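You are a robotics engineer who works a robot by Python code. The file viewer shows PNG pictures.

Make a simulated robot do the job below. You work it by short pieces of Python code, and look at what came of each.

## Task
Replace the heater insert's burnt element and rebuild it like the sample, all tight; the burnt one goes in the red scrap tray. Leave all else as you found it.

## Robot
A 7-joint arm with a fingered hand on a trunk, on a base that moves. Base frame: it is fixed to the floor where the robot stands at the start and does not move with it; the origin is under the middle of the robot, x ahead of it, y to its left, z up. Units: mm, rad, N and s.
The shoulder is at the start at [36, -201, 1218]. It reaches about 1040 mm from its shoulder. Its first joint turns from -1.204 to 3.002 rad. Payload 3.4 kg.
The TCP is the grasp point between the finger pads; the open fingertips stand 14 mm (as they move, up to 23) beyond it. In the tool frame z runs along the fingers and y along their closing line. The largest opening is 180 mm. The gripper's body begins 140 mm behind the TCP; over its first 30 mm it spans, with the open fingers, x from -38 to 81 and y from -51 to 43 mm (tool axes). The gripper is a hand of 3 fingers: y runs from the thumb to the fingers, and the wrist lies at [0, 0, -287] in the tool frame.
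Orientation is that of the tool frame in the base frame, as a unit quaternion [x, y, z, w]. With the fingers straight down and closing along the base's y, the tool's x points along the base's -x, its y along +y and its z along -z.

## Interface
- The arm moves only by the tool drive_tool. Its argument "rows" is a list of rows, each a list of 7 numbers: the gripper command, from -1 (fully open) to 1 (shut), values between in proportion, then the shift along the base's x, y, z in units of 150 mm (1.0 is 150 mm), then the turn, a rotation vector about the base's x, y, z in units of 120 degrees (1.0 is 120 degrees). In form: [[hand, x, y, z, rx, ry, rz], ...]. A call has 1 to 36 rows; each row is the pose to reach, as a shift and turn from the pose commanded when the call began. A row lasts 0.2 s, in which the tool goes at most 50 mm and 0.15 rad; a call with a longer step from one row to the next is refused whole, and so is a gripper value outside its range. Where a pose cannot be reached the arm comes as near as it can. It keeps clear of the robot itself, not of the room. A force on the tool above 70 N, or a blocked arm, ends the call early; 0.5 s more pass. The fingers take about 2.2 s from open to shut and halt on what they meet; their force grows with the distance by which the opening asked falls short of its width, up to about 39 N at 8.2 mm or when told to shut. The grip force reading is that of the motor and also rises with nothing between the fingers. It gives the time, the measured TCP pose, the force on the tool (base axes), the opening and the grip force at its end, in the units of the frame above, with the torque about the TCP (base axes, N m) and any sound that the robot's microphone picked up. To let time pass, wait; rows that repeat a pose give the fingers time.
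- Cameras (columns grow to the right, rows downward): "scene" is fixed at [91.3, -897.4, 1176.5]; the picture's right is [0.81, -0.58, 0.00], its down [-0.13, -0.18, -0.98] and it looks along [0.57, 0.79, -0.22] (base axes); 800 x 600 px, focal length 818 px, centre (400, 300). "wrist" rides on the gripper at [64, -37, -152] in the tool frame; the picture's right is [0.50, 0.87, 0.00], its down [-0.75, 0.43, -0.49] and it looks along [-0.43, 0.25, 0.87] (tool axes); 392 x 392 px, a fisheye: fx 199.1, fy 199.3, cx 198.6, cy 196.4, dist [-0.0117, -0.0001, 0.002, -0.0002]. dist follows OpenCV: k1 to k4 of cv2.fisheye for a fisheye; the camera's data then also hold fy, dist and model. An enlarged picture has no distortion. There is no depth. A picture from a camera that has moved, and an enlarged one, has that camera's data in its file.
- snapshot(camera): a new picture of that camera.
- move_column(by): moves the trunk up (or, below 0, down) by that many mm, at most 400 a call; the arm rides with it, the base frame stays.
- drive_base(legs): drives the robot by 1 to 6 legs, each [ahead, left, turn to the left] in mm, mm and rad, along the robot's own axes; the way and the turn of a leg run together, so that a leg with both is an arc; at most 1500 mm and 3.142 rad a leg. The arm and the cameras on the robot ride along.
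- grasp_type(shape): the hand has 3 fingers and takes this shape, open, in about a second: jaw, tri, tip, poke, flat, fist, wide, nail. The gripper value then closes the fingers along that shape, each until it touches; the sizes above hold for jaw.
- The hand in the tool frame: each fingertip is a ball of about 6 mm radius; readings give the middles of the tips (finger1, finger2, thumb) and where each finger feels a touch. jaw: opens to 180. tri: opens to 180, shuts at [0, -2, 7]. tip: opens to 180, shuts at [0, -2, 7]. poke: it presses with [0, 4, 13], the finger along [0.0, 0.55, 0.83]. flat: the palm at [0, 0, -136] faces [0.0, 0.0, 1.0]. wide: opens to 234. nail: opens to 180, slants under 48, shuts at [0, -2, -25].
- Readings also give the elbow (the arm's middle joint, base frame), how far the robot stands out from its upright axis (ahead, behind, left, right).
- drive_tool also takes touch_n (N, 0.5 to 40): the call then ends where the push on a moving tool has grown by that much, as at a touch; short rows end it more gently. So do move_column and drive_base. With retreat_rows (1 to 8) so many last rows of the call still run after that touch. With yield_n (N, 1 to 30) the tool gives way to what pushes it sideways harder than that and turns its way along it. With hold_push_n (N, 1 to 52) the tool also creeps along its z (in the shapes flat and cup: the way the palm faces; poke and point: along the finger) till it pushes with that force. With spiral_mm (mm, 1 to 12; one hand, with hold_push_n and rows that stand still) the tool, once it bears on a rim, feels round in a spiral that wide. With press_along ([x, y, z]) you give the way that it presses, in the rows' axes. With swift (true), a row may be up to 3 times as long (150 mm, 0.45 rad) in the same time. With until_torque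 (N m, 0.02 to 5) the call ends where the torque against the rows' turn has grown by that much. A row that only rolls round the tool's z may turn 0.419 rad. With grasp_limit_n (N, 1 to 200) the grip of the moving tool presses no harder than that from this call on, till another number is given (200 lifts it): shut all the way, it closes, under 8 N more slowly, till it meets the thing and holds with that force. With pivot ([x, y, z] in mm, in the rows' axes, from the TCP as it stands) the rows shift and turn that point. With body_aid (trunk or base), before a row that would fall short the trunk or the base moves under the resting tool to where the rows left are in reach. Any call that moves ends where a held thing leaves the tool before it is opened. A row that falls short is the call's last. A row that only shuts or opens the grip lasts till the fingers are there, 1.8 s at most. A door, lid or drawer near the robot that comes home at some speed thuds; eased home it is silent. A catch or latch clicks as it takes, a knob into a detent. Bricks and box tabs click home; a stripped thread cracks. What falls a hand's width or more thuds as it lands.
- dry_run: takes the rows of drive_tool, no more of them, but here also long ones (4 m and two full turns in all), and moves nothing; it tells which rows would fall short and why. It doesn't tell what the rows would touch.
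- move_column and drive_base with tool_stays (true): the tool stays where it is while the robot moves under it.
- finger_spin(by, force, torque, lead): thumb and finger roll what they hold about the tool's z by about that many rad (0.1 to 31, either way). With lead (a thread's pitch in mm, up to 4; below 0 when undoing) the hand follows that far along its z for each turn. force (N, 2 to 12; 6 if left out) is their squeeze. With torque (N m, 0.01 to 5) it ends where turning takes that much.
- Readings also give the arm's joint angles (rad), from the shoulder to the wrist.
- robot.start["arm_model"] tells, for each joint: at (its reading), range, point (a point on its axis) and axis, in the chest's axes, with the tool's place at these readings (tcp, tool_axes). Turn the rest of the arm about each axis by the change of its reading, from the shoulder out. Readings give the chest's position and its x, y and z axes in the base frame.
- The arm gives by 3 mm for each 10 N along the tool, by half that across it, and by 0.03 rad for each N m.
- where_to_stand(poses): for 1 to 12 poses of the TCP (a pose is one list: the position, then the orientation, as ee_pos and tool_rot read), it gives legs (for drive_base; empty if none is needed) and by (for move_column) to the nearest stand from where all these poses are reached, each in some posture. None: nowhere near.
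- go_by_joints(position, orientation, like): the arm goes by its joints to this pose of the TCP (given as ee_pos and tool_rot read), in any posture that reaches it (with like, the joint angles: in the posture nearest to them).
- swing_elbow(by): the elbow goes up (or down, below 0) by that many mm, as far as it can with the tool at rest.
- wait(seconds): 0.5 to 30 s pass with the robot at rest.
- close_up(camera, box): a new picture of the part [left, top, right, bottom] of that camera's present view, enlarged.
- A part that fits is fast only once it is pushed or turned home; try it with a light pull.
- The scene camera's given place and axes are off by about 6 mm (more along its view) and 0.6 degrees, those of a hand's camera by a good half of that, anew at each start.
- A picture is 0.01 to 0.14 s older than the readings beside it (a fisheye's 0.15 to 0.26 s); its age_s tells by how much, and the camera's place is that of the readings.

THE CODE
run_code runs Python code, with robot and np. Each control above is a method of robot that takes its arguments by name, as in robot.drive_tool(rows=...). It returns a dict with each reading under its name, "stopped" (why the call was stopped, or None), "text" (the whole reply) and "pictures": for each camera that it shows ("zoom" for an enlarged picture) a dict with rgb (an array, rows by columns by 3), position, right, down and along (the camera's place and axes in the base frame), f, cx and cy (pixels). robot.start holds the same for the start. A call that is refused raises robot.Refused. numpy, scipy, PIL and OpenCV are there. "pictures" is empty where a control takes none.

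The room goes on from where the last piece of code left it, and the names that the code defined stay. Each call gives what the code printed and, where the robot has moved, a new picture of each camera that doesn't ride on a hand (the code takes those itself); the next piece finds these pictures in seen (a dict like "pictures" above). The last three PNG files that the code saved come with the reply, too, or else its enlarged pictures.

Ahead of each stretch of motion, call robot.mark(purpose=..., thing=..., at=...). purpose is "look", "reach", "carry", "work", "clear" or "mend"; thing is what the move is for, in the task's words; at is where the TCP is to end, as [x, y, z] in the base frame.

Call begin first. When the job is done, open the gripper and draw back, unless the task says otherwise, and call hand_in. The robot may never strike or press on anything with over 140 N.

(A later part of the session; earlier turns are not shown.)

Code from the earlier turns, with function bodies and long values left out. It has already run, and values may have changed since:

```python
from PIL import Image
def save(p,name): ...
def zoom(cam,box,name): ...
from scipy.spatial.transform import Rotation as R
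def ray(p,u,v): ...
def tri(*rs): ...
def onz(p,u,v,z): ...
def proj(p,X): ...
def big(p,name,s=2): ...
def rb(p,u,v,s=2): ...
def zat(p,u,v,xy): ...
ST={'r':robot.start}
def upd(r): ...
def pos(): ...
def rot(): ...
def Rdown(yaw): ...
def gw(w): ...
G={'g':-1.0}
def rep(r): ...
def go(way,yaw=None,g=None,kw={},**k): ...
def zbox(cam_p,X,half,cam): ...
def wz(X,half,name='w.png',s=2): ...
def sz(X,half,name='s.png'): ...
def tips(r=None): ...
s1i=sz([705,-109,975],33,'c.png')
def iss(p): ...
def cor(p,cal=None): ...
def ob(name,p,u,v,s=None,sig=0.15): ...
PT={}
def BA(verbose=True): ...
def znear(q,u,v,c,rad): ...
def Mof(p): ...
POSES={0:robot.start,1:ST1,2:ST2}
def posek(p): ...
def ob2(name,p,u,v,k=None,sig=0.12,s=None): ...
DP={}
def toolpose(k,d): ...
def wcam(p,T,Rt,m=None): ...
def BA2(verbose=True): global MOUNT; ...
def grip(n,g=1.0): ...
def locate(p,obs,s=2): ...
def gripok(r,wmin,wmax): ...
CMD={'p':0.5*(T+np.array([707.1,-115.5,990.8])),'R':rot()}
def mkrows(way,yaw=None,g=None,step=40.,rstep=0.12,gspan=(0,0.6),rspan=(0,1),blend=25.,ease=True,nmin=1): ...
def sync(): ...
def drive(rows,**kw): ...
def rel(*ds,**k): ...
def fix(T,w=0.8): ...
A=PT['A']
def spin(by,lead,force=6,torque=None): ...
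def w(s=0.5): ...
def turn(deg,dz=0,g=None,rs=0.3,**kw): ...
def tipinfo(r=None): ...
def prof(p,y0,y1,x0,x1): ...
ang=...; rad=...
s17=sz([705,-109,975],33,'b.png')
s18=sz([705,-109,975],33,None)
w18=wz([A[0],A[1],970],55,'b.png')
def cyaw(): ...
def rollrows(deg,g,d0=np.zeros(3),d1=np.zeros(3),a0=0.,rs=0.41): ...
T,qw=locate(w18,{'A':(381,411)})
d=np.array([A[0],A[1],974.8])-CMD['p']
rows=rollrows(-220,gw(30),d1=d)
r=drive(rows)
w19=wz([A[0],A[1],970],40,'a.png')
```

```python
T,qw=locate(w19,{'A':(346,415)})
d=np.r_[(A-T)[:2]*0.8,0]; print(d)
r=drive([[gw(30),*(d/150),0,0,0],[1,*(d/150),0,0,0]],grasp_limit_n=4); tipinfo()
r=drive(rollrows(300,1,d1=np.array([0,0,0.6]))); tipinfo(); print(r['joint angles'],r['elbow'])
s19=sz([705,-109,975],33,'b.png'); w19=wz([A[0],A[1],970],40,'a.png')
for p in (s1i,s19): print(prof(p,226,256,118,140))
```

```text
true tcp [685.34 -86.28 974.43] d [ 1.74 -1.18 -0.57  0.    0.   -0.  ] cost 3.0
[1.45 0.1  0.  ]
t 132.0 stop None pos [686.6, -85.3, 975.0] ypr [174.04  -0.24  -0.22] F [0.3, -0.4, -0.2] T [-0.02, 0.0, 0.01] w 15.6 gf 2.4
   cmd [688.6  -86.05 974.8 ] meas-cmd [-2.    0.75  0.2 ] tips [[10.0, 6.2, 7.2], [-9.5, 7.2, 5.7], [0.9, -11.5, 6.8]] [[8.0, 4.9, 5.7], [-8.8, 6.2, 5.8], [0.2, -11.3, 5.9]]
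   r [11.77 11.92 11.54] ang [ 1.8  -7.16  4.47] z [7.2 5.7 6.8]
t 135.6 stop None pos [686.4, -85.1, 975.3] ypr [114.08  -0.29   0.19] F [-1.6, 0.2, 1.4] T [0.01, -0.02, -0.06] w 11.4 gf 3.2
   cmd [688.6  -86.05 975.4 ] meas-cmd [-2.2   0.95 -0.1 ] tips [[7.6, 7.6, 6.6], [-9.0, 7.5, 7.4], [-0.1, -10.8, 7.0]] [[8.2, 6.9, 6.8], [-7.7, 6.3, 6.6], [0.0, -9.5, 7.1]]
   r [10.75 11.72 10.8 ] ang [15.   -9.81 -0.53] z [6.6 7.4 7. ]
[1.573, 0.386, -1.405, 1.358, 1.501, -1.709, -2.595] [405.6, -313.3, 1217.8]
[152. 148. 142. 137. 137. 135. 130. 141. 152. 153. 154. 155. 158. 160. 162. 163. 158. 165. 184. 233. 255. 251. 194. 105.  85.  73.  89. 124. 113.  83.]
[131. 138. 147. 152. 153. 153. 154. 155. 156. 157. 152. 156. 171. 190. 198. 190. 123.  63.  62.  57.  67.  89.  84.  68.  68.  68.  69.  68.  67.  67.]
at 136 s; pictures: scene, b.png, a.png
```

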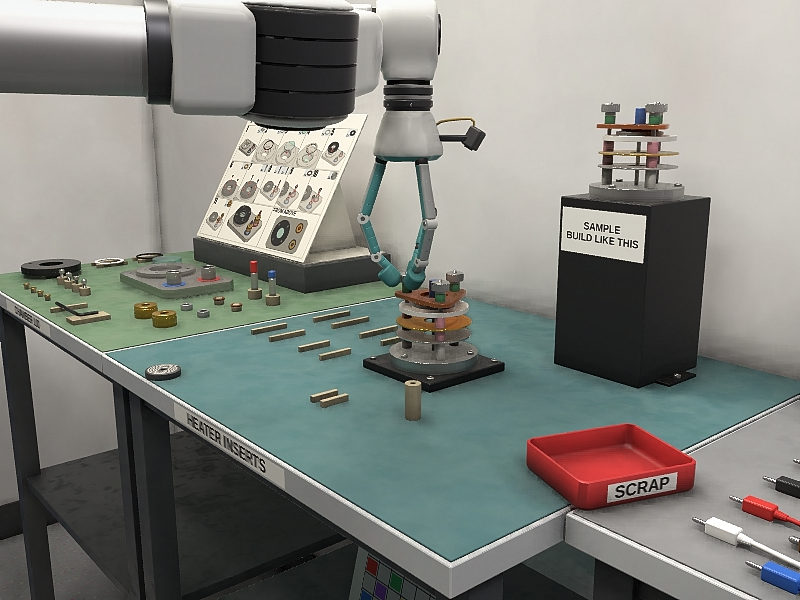

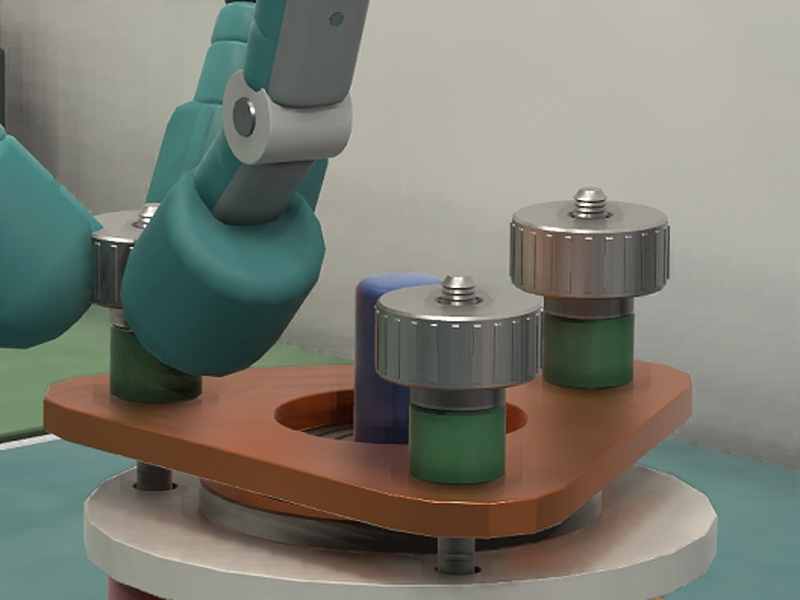

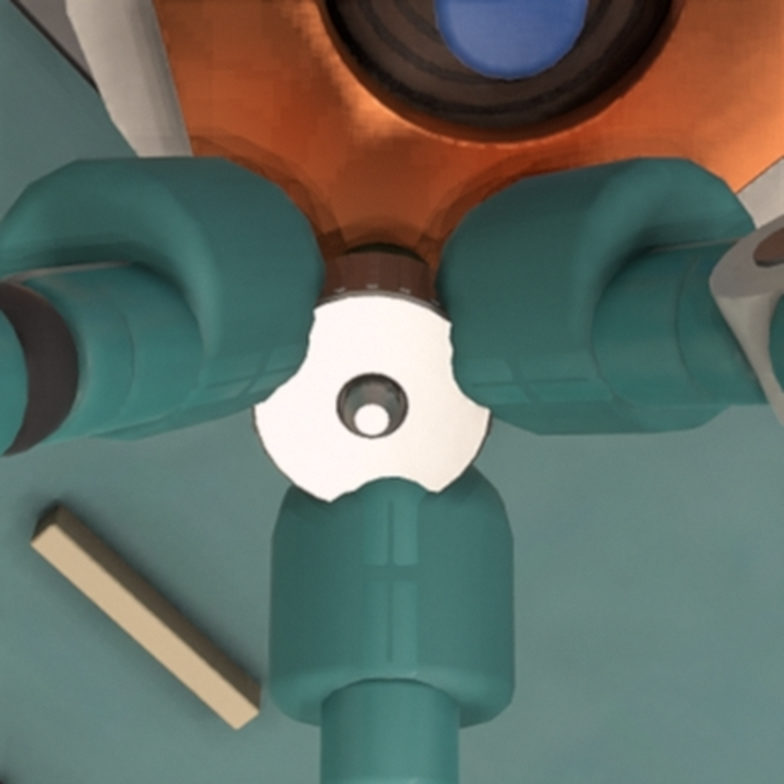

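```python
def rewind(op=30,deg=300,dz=0,op2=None):
    rows=[[gw(op),0,0,0,0,0,0]]+rollrows(-deg,gw(op),d1=np.array([0,0,dz]))
    if op2:
        rows[-1][0]=gw(op2); rows[-2][0]=gw(op2)
    return drive(rows)
def nutstrip(p,k,half=60,y0=60,y1=430):
    u,v=proj(cor(p),PT[k]); u=int(round(u)); return p['rgb'][y0:y1,max(0,u-half):u+half]
strips=[]
def shot(k='A'):
    p=sz([705,-109,975],33,None); strips.append(nutstrip(p,k,80)); return p
def showstrips(n=6):
    Image.fromarray(np.hstack(strips[-n:])).save('a.png')
r=rewind(30); shot()
r=drive([[1,0,0,0,0,0,0]],grasp_limit_n=7); tipinfo()
r=drive(rollrows(300,1,d1=np.array([0,0,0.64])),grasp_limit_n=4); tipinfo()
r=rewind(30,op2=36); shot()
r=drive([[1,0,0,0,0,0,0]],grasp_limit_n=4); tipinfo()
r=drive(rollrows(300,1,d1=np.array([0,0,0.64]))); tipinfo()
r=rewind(30); shot()
r=drive([[gw(18),0,0,0,0,0,0]],grasp_limit_n=4); tipinfo()
r=drive(rollrows(300,gw(18),d1=np.array([0,0,0.64]))); tipinfo()
r=rewind(30); shot()
showstrips()
```

```text
t 140.1 stop None pos [687.1, -85.1, 974.7] ypr [174.04  -0.36  -0.33] F [0.2, 0.2, 0.3] T [-0.03, 0.02, 0.02] w 31.4 gf 0.1
   cmd [688.6  -86.05 975.4 ] meas-cmd [-1.5   0.95 -0.7 ] tips [[18.0, 11.0, 7.2], [-17.9, 10.9, 6.9], [0.2, -21.2, 7.5]] None
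t 141.4 stop None pos [687.5, -86.3, 974.8] ypr [174.16  -0.36  -0.33] F [0.6, 0.6, 0.2] T [-0.03, 0.03, -0.03] w 17.4 gf 4.5
   cmd [688.6  -86.05 975.4 ] meas-cmd [-1.1  -0.25 -0.6 ] tips [[11.7, 6.6, 7.4], [-12.3, 7.1, 7.3], [0.4, -14.6, 7.6]] [[7.8, 5.5, 7.2], [-8.5, 6.5, 6.3], [-1.2, -11.1, 7.2]]
   r [13.43 14.2  14.61] ang [-0.57  0.    1.57] z [7.4 7.3 7.6]
t 144.9 stop None pos [685.9, -85.3, 975.6] ypr [114.24  -0.54   0.21] F [-0.2, -0.1, 0.0] T [-0.01, 0.0, 0.01] w 17.4 gf 3.6
   cmd [688.6  -86.05 976.04] meas-cmd [-2.7   0.75 -0.44] tips [[13.1, 8.5, 7.5], [-13.3, 8.0, 6.9], [0.4, -14.6, 7.6]] [[8.8, 5.5, 7.1], [-7.1, 6.2, 7.4], [1.3, -10.0, 6.4]]
   r [15.62 15.52 14.61] ang [ 2.98 -1.03  1.57] z [7.5 6.9 7.6]
t 149.4 stop None pos [689.0, -85.8, 977.0] ypr [174.16  -0.48  -0.32] F [-0.4, -0.5, -0.1] T [0.02, -0.03, 0.0] w 35.3 gf 0.1
   cmd [688.6  -86.05 976.04] meas-cmd [0.4  0.25 0.96] tips [[20.5, 12.7, 7.4], [-20.8, 11.9, 6.5], [-0.2, -23.9, 6.7]] None
t 150.7 stop None pos [687.1, -84.8, 974.9] ypr [174.27  -0.47  -0.32] F [-0.5, 0.0, 0.0] T [-0.04, 0.02, 0.02] w 18.0 gf 3.1
   cmd [688.6  -86.05 976.04] meas-cmd [-1.5   1.25 -1.14] tips [[13.3, 7.4, 7.7], [-13.7, 8.3, 7.2], [0.0, -14.7, 7.0]] [[9.5, 4.8, 6.5], [-10.6, 4.9, 7.8], [-0.1, -9.1, 7.3]]
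   r [15.22 16.02 14.7 ] ang [-0.91 -1.21  0.  ] z [7.7 7.2 7. ]
t 154.2 stop None pos [686.6, -85.2, 976.6] ypr [114.18  -0.25   0.03] F [0.9, 0.2, 0.5] T [0.03, -0.01, 0.0] w 17.3 gf 2.8
   cmd [688.6  -86.05 976.68] meas-cmd [-2.    0.85 -0.08] tips [[13.3, 7.4, 7.7], [-13.0, 8.6, 7.9], [-0.1, -15.3, 7.2]] [[8.6, 4.8, 6.3], [-9.9, 4.9, 6.8], [0.0, -9.1, 6.9]]
   r [15.22 15.59 15.3 ] ang [-0.91 -3.49 -0.37] z [7.7 7.9 7.2]
t 158.7 stop None pos [687.0, -85.4, 976.9] ypr [174.04  -0.36  -0.33] F [-0.8, -0.4, 1.1] T [-0.02, 0.06, 0.01] w 28.3 gf 0.1
   cmd [688.6  -86.05 976.68] meas-cmd [-1.6   0.65  0.22] tips [[19.3, 9.9, 8.1], [-17.4, 10.7, 8.3], [0.7, -20.5, 7.9]] None
t 159.8 stop None pos [687.0, -85.3, 976.9] ypr [174.16  -0.36  -0.33] F [-0.1, 0.5, -1.4] T [-0.03, -0.03, -0.03] w 21.5 gf 3.9
   cmd [688.6  -86.05 976.68] meas-cmd [-1.6   0.75  0.22] tips [[13.3, 6.4, 6.4], [-12.9, 7.3, 7.3], [-0.3, -16.4, 5.8]] [[7.7, 5.3, 7.0], [-8.8, 5.6, 7.7], [-0.8, -11.2, 6.1]]
   r [14.76 14.82 16.4 ] ang [-4.3   0.49 -1.05] z [6.4 7.3 5.8]
t 163.3 stop None pos [688.1, -84.4, 978.1] ypr [114.24  -0.45   0.15] F [-2.0, 3.3, -0.1] T [-0.01, 0.02, -0.02] w 19.1 gf 3.4
   cmd [688.6  -86.05 977.32] meas-cmd [-0.5   1.65  0.78] tips [[12.3, 8.0, 6.2], [-12.9, 7.3, 7.3], [0.1, -14.9, 7.1]] [[9.0, 5.9, 7.2], [-8.8, 7.2, 7.4], [1.3, -9.6, 6.6]]
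   r [14.67 14.82 14.9 ] ang [3.04 0.49 0.38] z [6.2 7.3 7.1]
t 167.8 stop None pos [686.2, -86.2, 976.4] ypr [174.16  -0.01  -0.11] F [0.3, -0.3, 0.6] T [-0.01, 0.0, 0.01] w 30.6 gf 0.1
   cmd [688.6  -86.05 977.32] meas-cmd [-2.4  -0.15 -0.92] tips [[19.1, 10.7, 7.4], [-17.9, 10.8, 6.7], [-0.1, -20.8, 6.8]] None
at 168 s; pictures: scene, a.png
```

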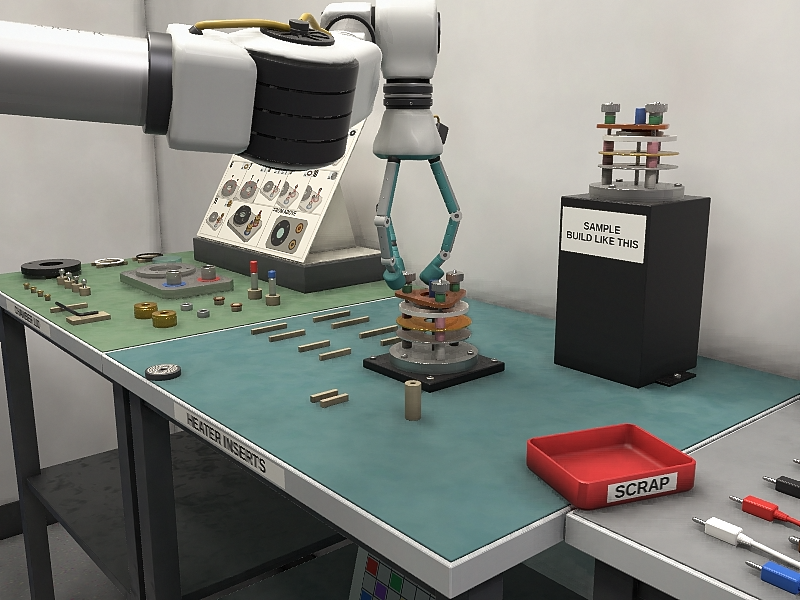

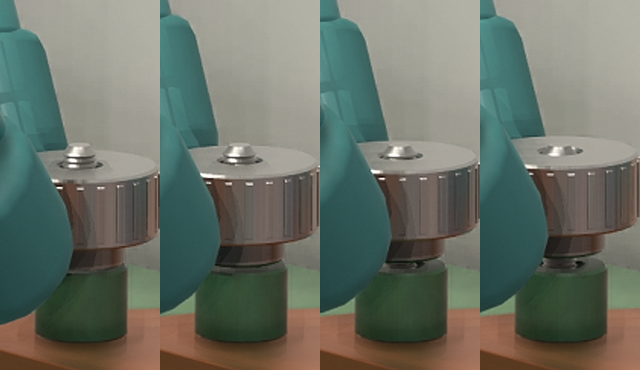

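```python
def sprof(s): return s.astype(float).mean(2)[:,92:122].mean(1)
def shift(s0,s1,ya,yb,rng=(-12,14)):
    a=np.gradient(sprof(s0)); b=np.gradient(sprof(s1)); y=np.arange(ya,yb); best=[]
    for d in np.arange(rng[0],rng[1],0.1):
        bb=np.interp(y-d,np.arange(len(b)),b); aa=a[ya:yb]; best.append((aa@bb/np.linalg.norm(aa)/np.linalg.norm(bb),d))
    return max(best)
for i in range(3): print(shift(strips[i],strips[i+1],140-4*i,256-4*i))
PXMM=np.abs(proj(cor(s1i),A+[0,0,1])-proj(cor(s1i),A))[1]; print(PXMM)
rise={'A':0.85+sum(shift(strips[i],strips[i+1],140-4*i,256-4*i)[1] for i in range(3))/PXMM}; print(rise)
def quiet(f,*a,**k):
    import io,contextlib
    with contextlib.redirect_stdout(io.StringIO()): return f(*a,**k)
def undo_stroke(k,ytop):
    P=PT[k]; dz=975.0+rise[k]-CMD['p'][2]
    r=quiet(drive,[[gw(18),0,0,0,0,0,0]]+rollrows(300,gw(18),d1=np.array([0,0,dz+0.6])),grasp_limit_n=4)
    rad,ang,zz=quiet(tipinfo); info=(r['stopped'],r['ee_pos'],r['force'],r['wrist_torque'][2],np.round(rad,1).tolist())
    if r['stopped']: print(info); return None
    r=quiet(rewind,30); shot(k)
    y0=int(ytop-rise[k]*PXMM); c,d=shift(strips[-2],strips[-1],max(0,y0),y0+116); rise[k]+=d/PXMM
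    print(info,'corr %.2f up %.2f total %.2f'%(c,d/PXMM,rise[k])); return d/PXMM
for i in range(5):
    d=undo_stroke('A',146)
    if d is None or not 0.35<d<0.95: break
showstrips()
```

```text
(np.float64(0.9646240135509079), np.float64(4.499999999999943))
(np.float64(0.9791238423138406), np.float64(4.699999999999939))
(np.float64(0.963135197502394), np.float64(4.499999999999943))
7.056243889066138
{'A': np.float64(2.791542868328061)}
(None, [686.5, -84.9, 978.5], [-2.5, 0.4, 0.5], -0.02, [14.7, 15.7, 15.4]) corr 0.90 up 0.37 total 3.16
(None, [688.4, -84.9, 978.0], [0.3, 0.6, 0.2], 0.0, [14.8, 16.3, 15.4]) corr 0.95 up -0.06 total 3.10
at 185 s; pictures: scene, a.png
```

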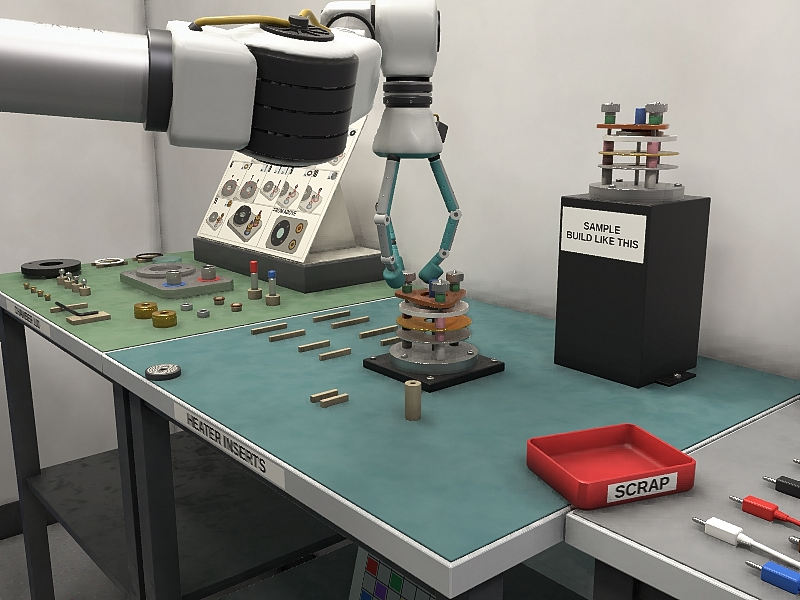

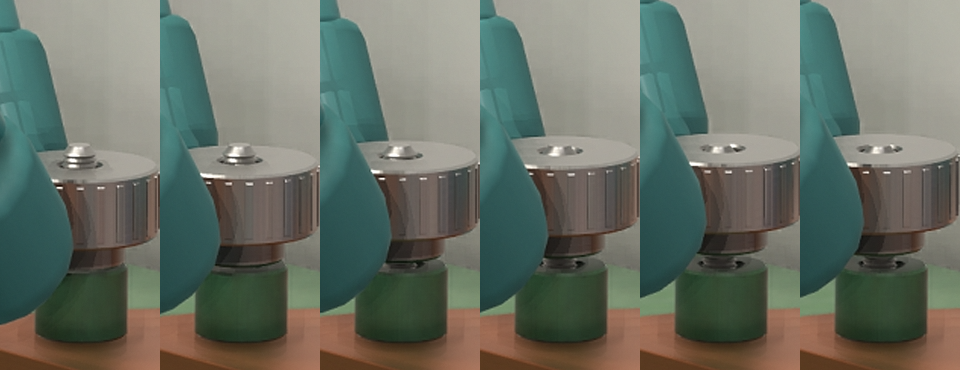

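```python
NP={'A':np.array([585.,-70]),'B':np.array([535.,-75]),'C':np.array([485.,-80])}
SP={'A':np.array([560.,-18]),'B':np.array([510.,-23]),'C':np.array([460.,-28])}
ZT=850.3
robot.mark(purpose='carry',thing='first thumb nut, to the mat',at=[*NP['A'],866])
r=drive([[gw(18),0,0,0,0,0,0]]+rollrows(220,gw(18),d1=np.array([0,0,978.3-CMD['p'][2]])),grasp_limit_n=4); tipinfo()
r=rel([0,0,22],step=8,kw=dict(touch_n=4)); tipinfo()
s20=sz([A[0],A[1],985],33,'b.png'); w20=wz(pos()-[0,0,7],40,'a.png')
```

```text
t 188.0 stop None pos [688.3, -84.9, 978.1] ypr [34.08 -0.22 -0.07] F [-0.1, 0.9, 0.2] T [-0.03, 0.01, 0.04] w 19.2 gf 2.6
   cmd [688.6  -86.05 978.3 ] meas-cmd [-0.3   1.15 -0.2 ] tips [[12.5, 6.9, 7.8], [-12.7, 7.7, 7.5], [-0.1, -15.9, 6.3]] [[8.7, 4.9, 7.1], [-8.3, 5.7, 7.6], [0.8, -11.0, 6.6]]
   r [14.28 14.85 15.9 ] ang [-1.1  -1.23 -0.36] z [7.8 7.5 6.3]
t 189.8 stop None pos [685.6, -87.5, 999.4] ypr [34.08 -0.22 -0.07] F [0.1, 0.7, -1.0] T [-0.02, 0.0, 0.02] w 20.3 gf 3.1
   cmd [ 688.6   -86.05 1000.3 ] meas-cmd [-3.   -1.45 -0.9 ] tips [[12.5, 6.9, 7.8], [-11.8, 7.8, 6.6], [-0.1, -15.9, 6.3]] [[8.7, 4.6, 7.2], [-8.0, 5.9, 6.8], [1.0, -11.4, 7.0]]
   r [14.28 14.14 15.9 ] ang [-1.1  -3.47 -0.36] z [7.8 6.6 6.3]
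at 190 s; pictures: scene, b.png, a.png
```

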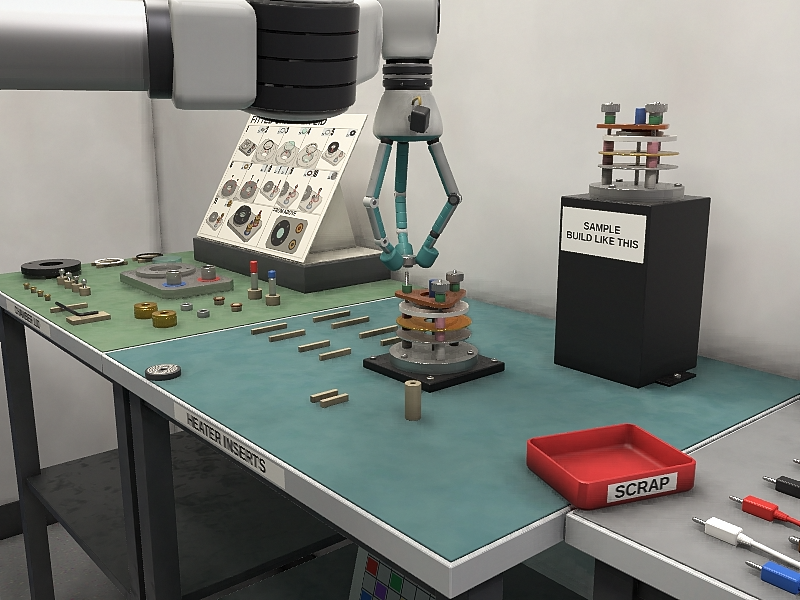

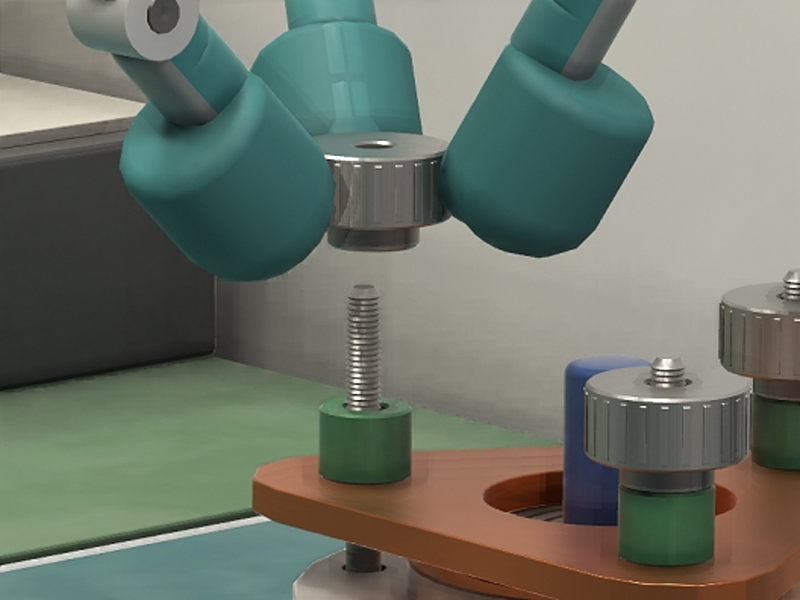

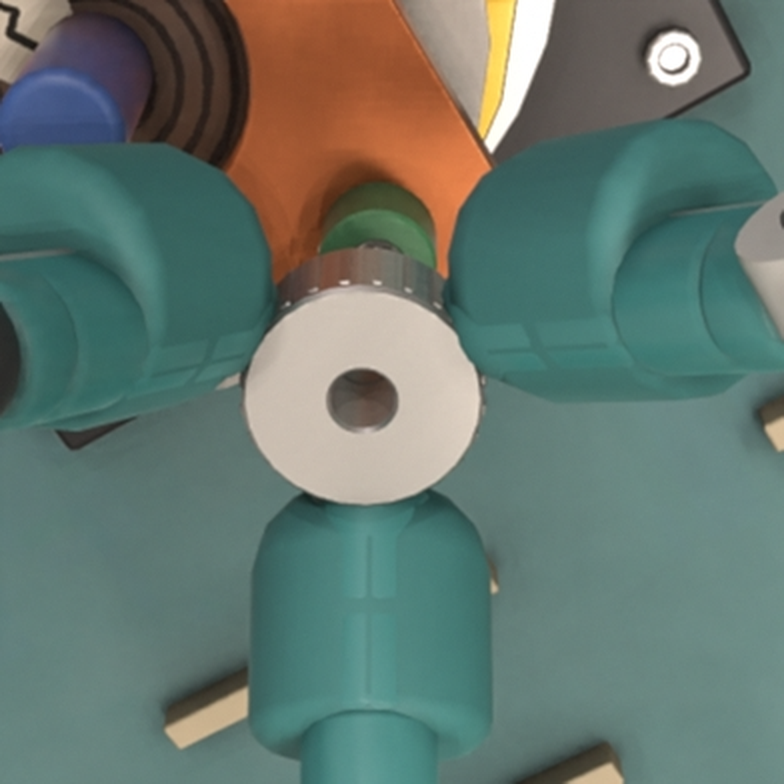

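```python
CMD['p']=CMD['p']+[-1.5,0,0]
def setdown(xy,z,via=(),yaw=None,tn=1.5,over=3.0,step=35):
    r=go(list(via)+[[xy[0],xy[1],z+40],[xy[0],xy[1],z+6]],yaw,step=step)
    if r['stopped']: return r
    c=CMD['p'].copy(); r=go([[xy[0],xy[1],z-over]],step=3,ease=False,kw=dict(touch_n=tn)); return r
r=setdown(NP['A'],866.5,via=[[610,-74,1003]]); tipinfo(); print(r['text'][-200:])
s21=sz([*NP['A'],865],33,'b.png'); w21=wz(pos()-[0,0,7],40,'a.png')
```

```text
t 192.0 stop None pos [585.5, -68.5, 870.3] ypr [34.08 -0.11 -0.03] F [0.6, -0.3, -0.7] T [0.02, -0.01, 0.02] w 19.9 gf 2.8
   cmd [585.  -70.  872.5] meas-cmd [ 0.5  1.5 -2.2] tips [[12.8, 8.0, 7.8], [-11.7, 7.3, 7.4], [-0.1, -15.9, 6.3]] [[9.3, 5.4, 7.0], [-8.3, 6.1, 6.6], [0.9, -11.9, 7.3]]
t 193.3 stop stopped in row 3: the force on the tool changed by as much as was asked; the commanded pose now lies on the row's line, as far along as the tool got pos [586.5, -69.1, 866.4] ypr [34.08 -0.22 -0.07] F [-0.6, 0.0, 0.4] T [0.01, 0.01, 0.03] w 19.9 gf 3.3
   cmd [586.5 -69.1 866.4] meas-cmd [0. 0. 0.] tips [[13.0, 6.7, 6.3], [-11.7, 7.3, 7.4], [-0.1, -15.9, 6.3]] [[9.0, 4.4, 6.3], [-7.6, 6.0, 7.3], [0.5, -11.5, 6.8]]
   r [14.62 13.79 15.9 ] ang [-2.73 -1.96 -0.36] z [6.3 7.4 6.3]
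81], [0.0, 1.0, 0.0033], [0.0481, -0.0033, 0.9988]]
stopped in row 3: the force on the tool changed by as much as was asked; the commanded pose now lies on the row's line, as far along as the tool got
at 193 s; pictures: scene, b.png, a.png
```

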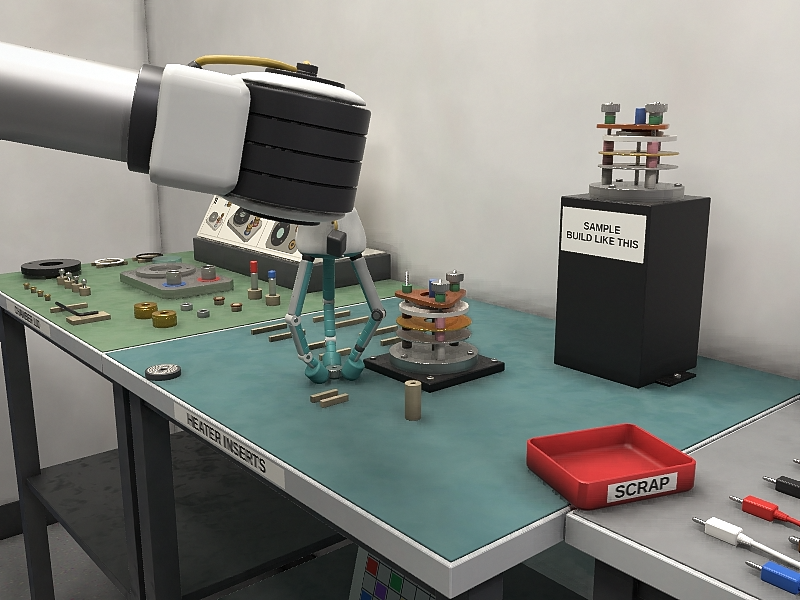

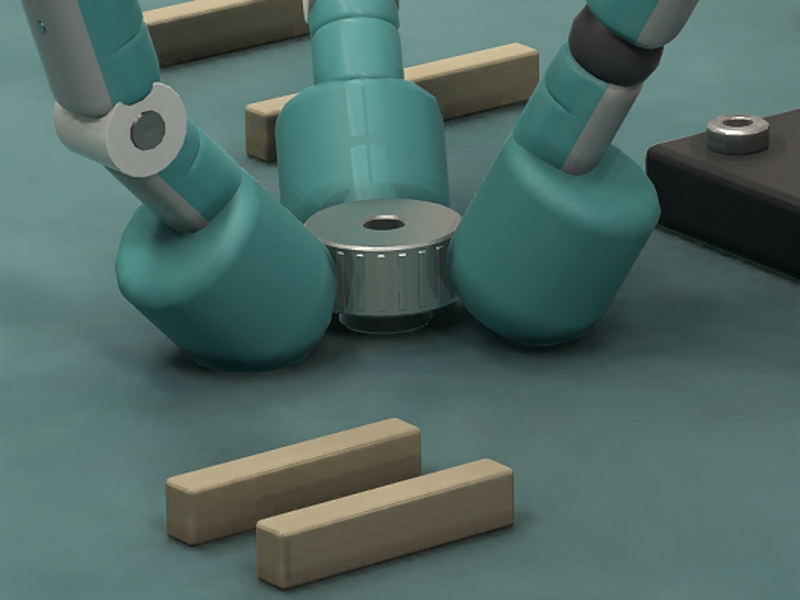

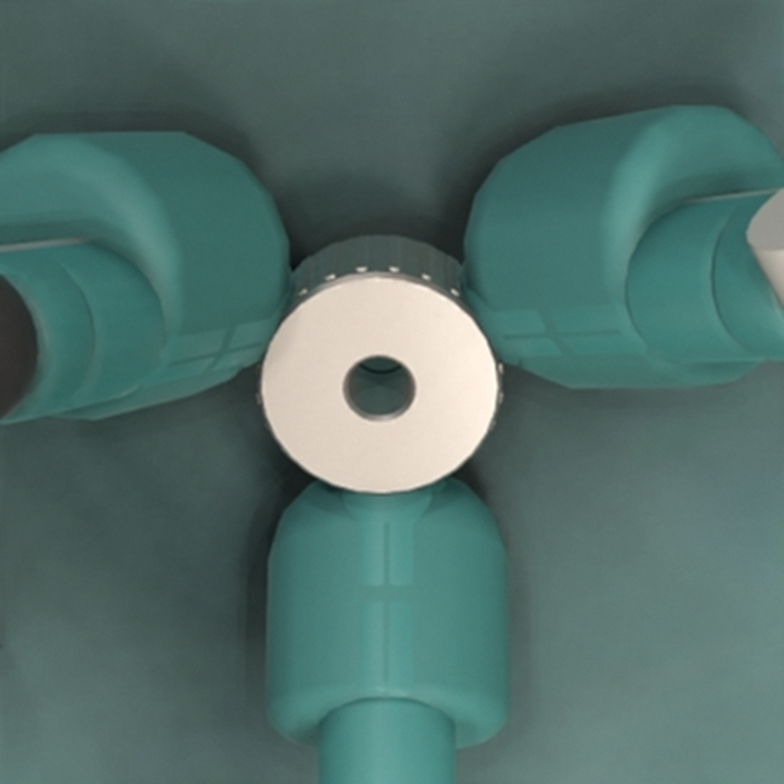

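```python
def drive(rows,**kw):
    rows=[[float(x) for x in w] for w in rows]
    r=upd(robot.drive_tool(rows=rows,**kw)); G['g']=rows[-1][0]; rep(r)
    D=np.array(rows[-1][1:4])*150
    if r['stopped'] and "row's line" in r['stopped'] and np.linalg.norm(D)>1 and abs(rows[-1][6])<1e-6:
        u=D/np.linalg.norm(D); CMD['p']=CMD['p']+u*((pos()-CMD['p'])@u)
    elif r['stopped'] or any(k in kw for k in ('hold_push_n','yield_n','spiral_mm')): sync()
    else:
        CMD['p']=CMD['p']+D; CMD['R']=R.from_rotvec(np.array(rows[-1][4:7])*np.radians(120))*CMD['R']
    print('   cmd',CMD['p'],'meas-cmd',pos()-CMD['p'],'tips',r['fingertips'],r.get('touch'))
    return r
def wq(p): return wcam(p,pos(),rot())
X,e=tri(ray(cor(s21),384,222),ray(wq(w21),379/2,388/2)); print(X,e)
print(onz(cor(s21),384,222,863.6), znear(cor(s21),386,333,X,6))
```

```text
[586.57 -70.67 864.01] [0.59, 0.59]
[587.71 -69.91 863.6 ] 850.1
at 193 s; pictures: none, as the robot has not moved
```

```python
def yawnow():
    y=cyaw(); j7=ST['r']['joint angles'][6]; est=-36-np.degrees(j7)
    return y+360*np.round((est-y)/360)
_mk=mkrows
def mkrows(way,yaw=None,g=None,step=40.,rstep=0.14,gspan=(0,0.6),rspan=(0,1),blend=25.,ease=True,nmin=1):
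    if yaw is None or abs(yaw-yawnow())<100: return _mk(way,yaw,g,step,rstep,gspan,rspan,blend,ease,nmin)
    dy=yaw-yawnow(); n=int(np.ceil(abs(np.radians(dy))/0.145))+1
    rows=_mk(way,None,g,step,rstep,gspan,rspan,blend,ease,max(n,nmin)); n=len(rows)
    wts=np.ones(n); wts[0]=wts[-1]=0.5; s=np.cumsum(wts)/wts.sum()
    for q,si in zip(rows,s): q[6]=float(dy*si/120)
    return rows
def release(op=32,up=0):
    return drive([[gw(op),0,0,0,0,0,0]])
robot.mark(purpose='clear',thing='first thumb nut',at=[586,-70,900])
r=release(32)
s22=sz([*NP['A'],865],25,None); w22=wz(pos()-[0,0,7],30,None); NUTPIC={'A':(s22,w22,wq(w22))}
CMD['p'][:2]=pos()[:2]*0.5+0.5*NP['A']
B=PT['B']; print(yawnow())
robot.mark(purpose='reach',thing='second thumb nut',at=[B[0],B[1],975])
c=CMD['p']
r=go([[c[0],c[1],930],[610,-100,1005],[B[0],B[1],1005],[B[0],B[1],990]],-146,gw(36),blend=20)
print(r['joint angles'],r['elbow'])
w23=wz([B[0],B[1],972],55,'a.png'); s23=sz([705,-109,975],33,'b.png')
```

```text
t 194.4 stop None pos [586.6, -69.2, 866.6] ypr [34.08 -0.22 -0.07] F [-0.1, -0.3, 0.1] T [0.01, -0.03, -0.02] w 31.4 gf 0.0
   cmd [586.5 -69.1 866.4] meas-cmd [ 0.1 -0.1  0.2] tips [[19.5, 11.4, 8.5], [-19.4, 10.7, 8.5], [0.3, -21.8, 7.1]] None
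34.07919868812985
t 199.8 stop None pos [691.4, -147.2, 991.7] ypr [-145.92   -0.25    0.04] F [-0.6, 0.3, -0.2] T [-0.02, -0.03, 0.06] w 34.2 gf 0.0
   cmd [ 691.99 -148.18  990.  ] meas-cmd [-0.59  0.98  1.7 ] tips [[20.4, 12.0, 8.0], [-21.4, 12.3, 8.2], [0.3, -24.3, 6.4]] None
[1.56, 0.48, -1.339, 1.381, 1.477, -1.768, 1.862] [387.6, -348.2, 1213.9]
at 200 s; pictures: scene, a.png, b.png
```

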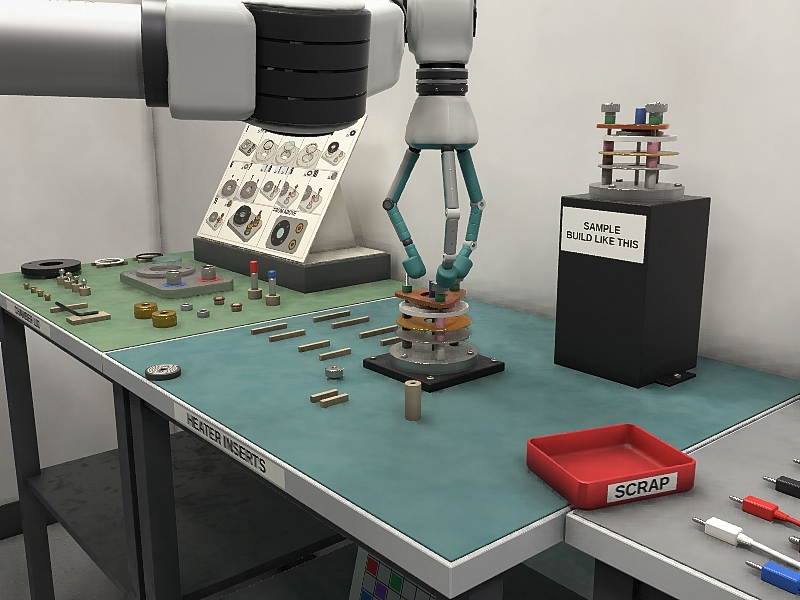

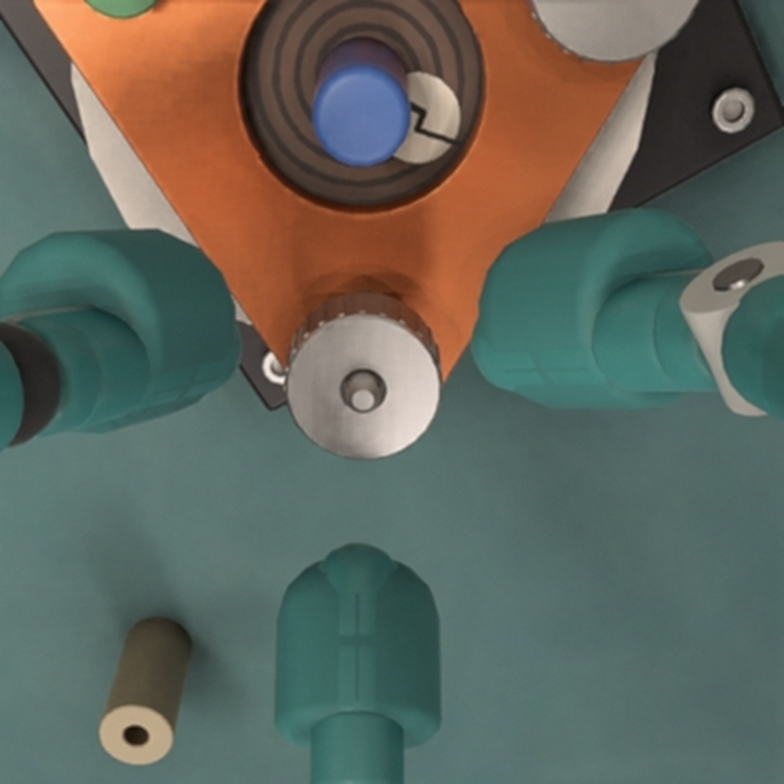

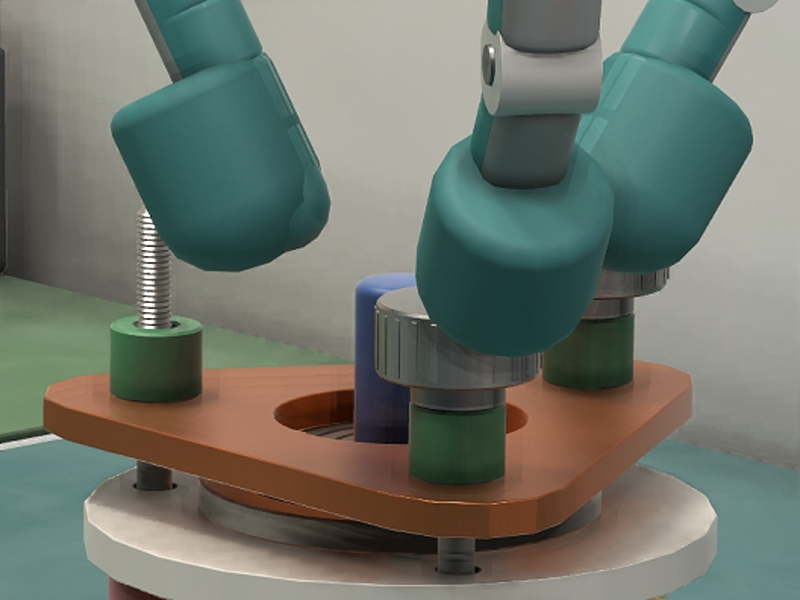

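```python
POSES[5]=ST['r']
for n,uv in (('B',(362,397)),('hold',(136,735)),('s3',(734,108))): ob2(n,w23,*uv,5)
BA2(False); T=toolpose(5,DP[5])[0]; print(T,[PT[k] for k in ('A','B','C','pin','hold')]); fix(T)
A,B,C=PT['A'],PT['B'],PT['C']
r=go([[B[0],B[1],974.6]],step=8)
robot.mark(purpose='work',thing='undo the second thumb nut',at=[B[0],B[1],978])
r=drive([[1,0,0,0,0,0,0]],grasp_limit_n=7); rad,ang,zz=tipinfo()
if rad.mean()>13.3:
    r=turn(68,rs=0.3,grasp_limit_n=12); rad,ang,zz=tipinfo()
w24=wz([B[0],B[1],970],30,'a.png'); s24=sz([705,-109,975],33,'b.png')
```

```text
cost 39.68758808941273 198 [ 5.27 -1.04 -8.08 -0.64 -0.01 -0.04] [-0.5   3.68  1.01  0.09 -0.23  0.01] [2.08 1.5  2.13 0.08 0.12 0.06 0.34 0.31 0.54 0.08 0.09 0.11]
{0: array([ 0.02,  0.35, -0.47,  0.03, -0.11,  0.02]), 1: array([ 0.52, -0.19,  0.19, -0.12,  0.02,  0.02]), 2: array([-0.13, -0.1 , -1.13,  0.01,  0.01, -0.  ]), 3: array([-0.11,  0.46, -0.26, -0.01, -0.  ,  0.04]), 4: array([ 0.07,  0.98,  1.5 , -0.05, -0.04, -0.06]), 5: array([-0.49, -1.31,  0.1 , -0.01, -0.09, -0.05])}
[ 690.91 -148.51  991.8 ] [array([687.32, -85.68, 976.12]), array([ 692.21, -147.65,  976.04]), array([ 743.43, -112.45,  976.13]), array([ 707.68, -115.03,  968.74]), array([ 587.13, -235.07,  890.15])]
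t 200.9 stop None pos [691.8, -146.3, 975.0] ypr [-145.81   -0.25    0.04] F [0.7, 0.8, 0.4] T [-0.04, 0.0, 0.0] w 34.2 gf 0.0
   cmd [ 692.21 -147.65  974.6 ] meas-cmd [-0.41  1.35  0.4 ] tips [[20.4, 12.0, 8.0], [-21.4, 12.3, 8.2], [0.3, -24.3, 6.4]] None
t 202.1 stop None pos [692.1, -147.5, 973.8] ypr [-145.81   -0.25    0.04] F [0.9, -0.3, -0.1] T [0.0, 0.0, 0.04] w 16.9 gf 7.3
   cmd [ 692.21 -147.65  974.6 ] meas-cmd [-0.11  0.15 -0.8 ] tips [[12.9, 6.0, 6.4], [-12.6, 7.0, 7.1], [0.4, -13.8, 7.0]] [[9.2, 6.5, 6.6], [-9.9, 4.9, 7.0], [0.0, -10.9, 7.2]]
   r [14.23 14.41 13.81] ang [-5.06  0.95  1.66] z [6.4 7.1 7. ]
t 203.6 stop None pos [692.5, -150.1, 973.5] ypr [-78.14  -0.31  -0.19] F [-1.3, -6.2, 0.7] T [0.04, -0.06, -0.11] w 15.8 gf 12.3
   cmd [ 692.21 -147.65  974.6 ] meas-cmd [ 0.29 -2.45 -1.1 ] tips [[6.9, 13.0, 7.7], [-10.0, -3.6, 4.7], [-0.5, -12.8, 5.1]] [[5.9, 10.3, 7.3], [-7.3, -3.0, 4.8], [0.9, -8.8, 5.4]]
   r [14.72 10.63 12.81] ang [32.04 49.8  -2.24] z [7.7 4.7 5.1]
at 204 s; pictures: scene, a.png, b.png
```

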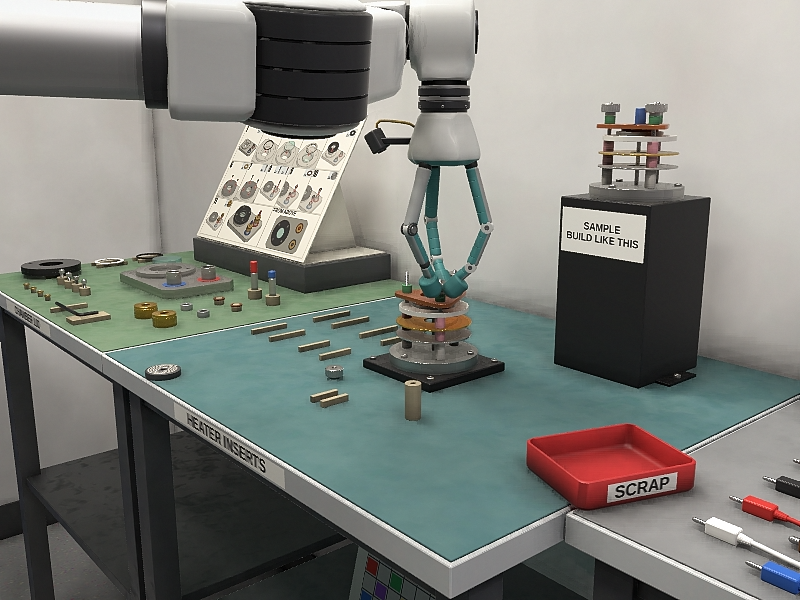

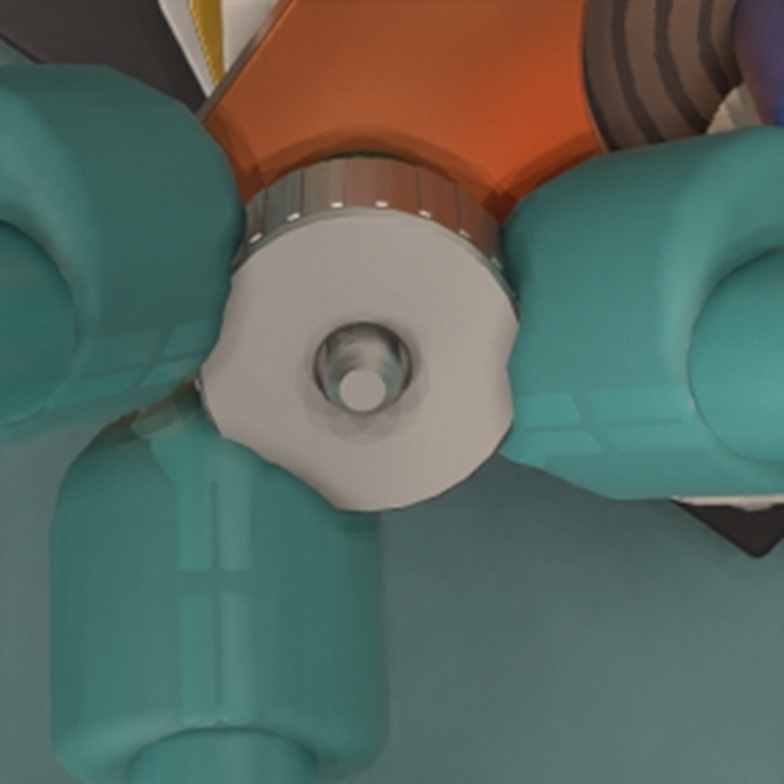

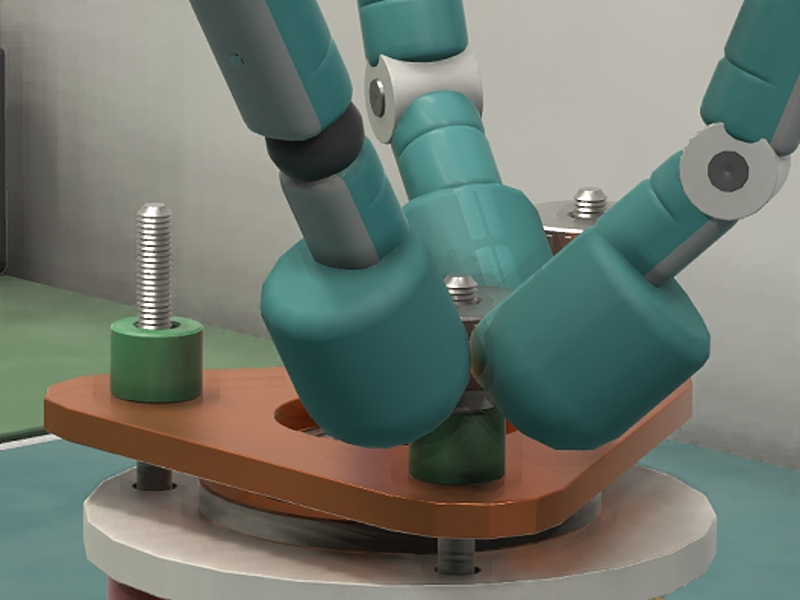

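```python
r=drive([[gw(31),0,0,0,0,0,0]],grasp_limit_n=7)
w25=wz([B[0],B[1],970],30,'b.png'); s25=sz([705,-109,975],33,None)
for p in (s1i,s25): print(prof(p,310,330,445,470)); print(prof(p,380,416,445,470))
Image.fromarray(np.hstack([p['rgb'][265:425,365:555] for p in (s1i,s25)])).resize((1140,480),Image.LANCZOS).save('a.png')
```

```text
t 206.2 stop None pos [691.7, -153.3, 973.5] ypr [-77.98  -0.23  -0.11] F [0.6, 1.2, 0.1] T [0.02, 0.02, 0.01] w 32.1 gf 0.1
   cmd [ 692.21 -147.65  974.6 ] meas-cmd [-0.51 -5.65 -1.1 ] tips [[18.6, 11.9, 6.5], [-19.0, 9.5, 7.1], [0.3, -21.9, 6.8]] None
[128. 131. 134. 136. 135. 117. 160. 229. 239. 239. 205. 106.  55.  84.  99. 116. 122.  96.  80.  86.]
[85. 85. 85. 82. 81. 84. 86. 84. 77. 63. 50. 46. 45. 46. 46. 47. 46. 47. 47. 46. 47. 46. 47. 47. 47. 47. 47. 56. 66. 67. 44. 22. 37. 44. 42. 50.]
[115. 117. 121. 122. 120. 112. 133. 165. 175. 168. 142.  91.  64.  79.  91. 107. 113.  89.  73.  80.]
[70. 70. 70. 67. 67. 70. 72. 70. 65. 52. 40. 36. 35. 36. 37. 37. 37. 37. 38. 38. 38. 39. 39. 39. 39. 40. 39. 47. 57. 58. 38. 19. 33. 39. 38. 43.]
at 206 s; pictures: scene, b.png, a.png
```

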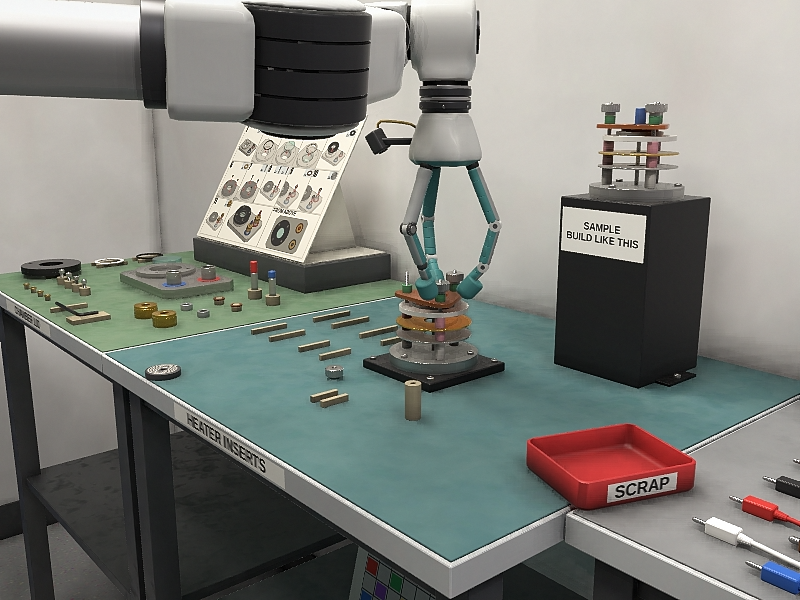

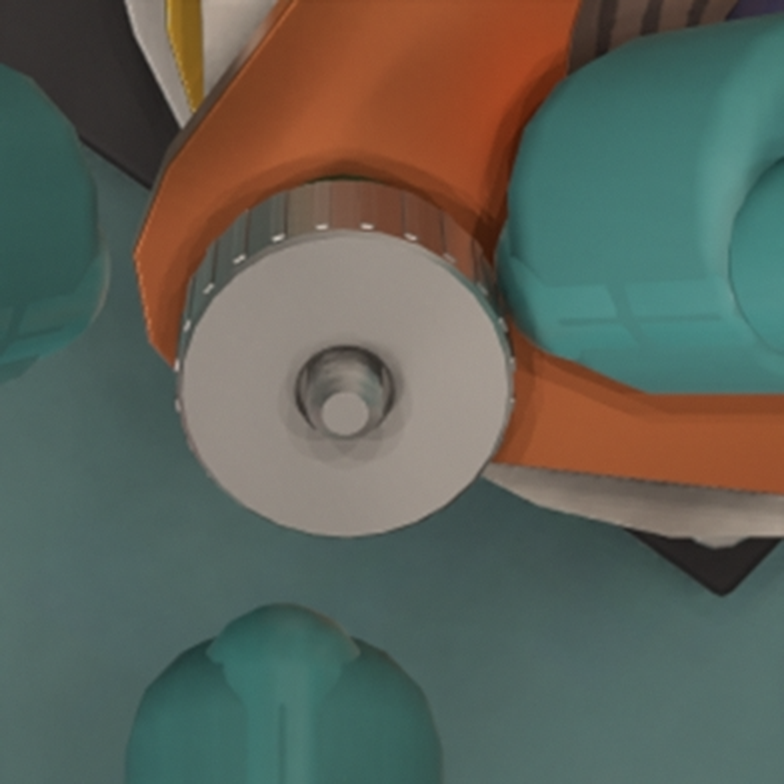

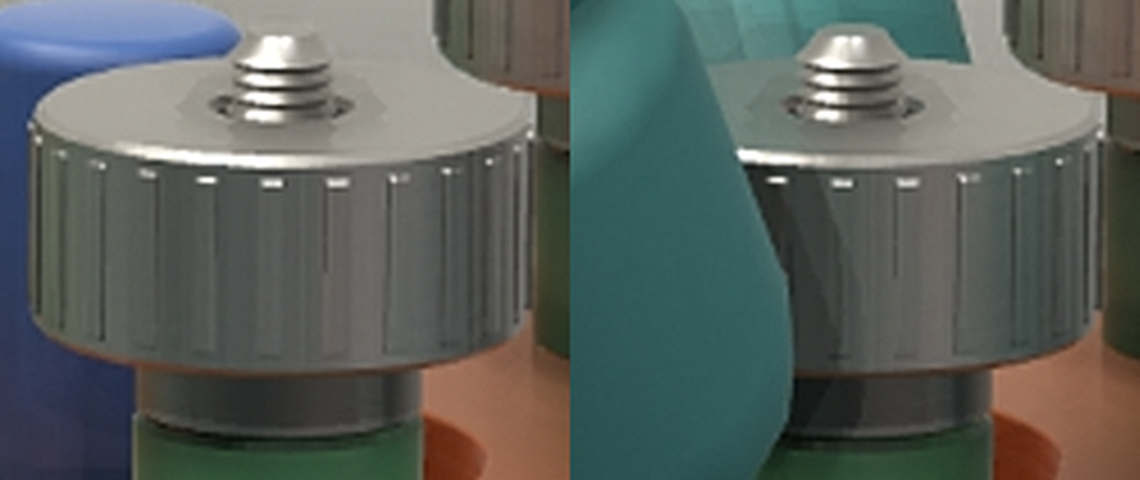

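```python
T,qw=locate(w25,{'B':(345,414)})
def xt(y=None):
    y=np.radians(yawnow() if y is None else y); return np.array([-np.cos(y),-np.sin(y),0])
tgt=np.array([B[0],B[1],974.6])+2.5*xt(-92); d=(tgt-T); d[:2]*=0.85; print(d)
CMD['p']=T.copy()
rows=[[gw(31),*(d*0.5/150),0,0,-7/120],[gw(33),*(d/150),0,0,-14/120]]
r=drive(rows)
w26=wz([B[0],B[1],970],30,'a.png')
```

```text
true tcp [ 691.89 -153.3   973.56] d [ 0.19 -0.    0.06  0.    0.   -0.  ] cost 0.0
[0.35 6.93 1.04]
t 207.3 stop None pos [693.1, -139.3, 978.3] ypr [-92.11  -0.09  -0.24] F [0.2, 0.0, 2.6] T [0.07, -0.01, 0.01] w 34.0 gf 0.0
   cmd [ 692.23 -146.37  974.6 ] meas-cmd [0.87 7.07 3.7 ] tips [[17.7, 9.9, 6.5], [-20.0, 11.3, 6.8], [0.0, -22.8, 7.5]] [[20.8, 10.0, 10.2], None, None]
at 207 s; pictures: scene, a.png
```

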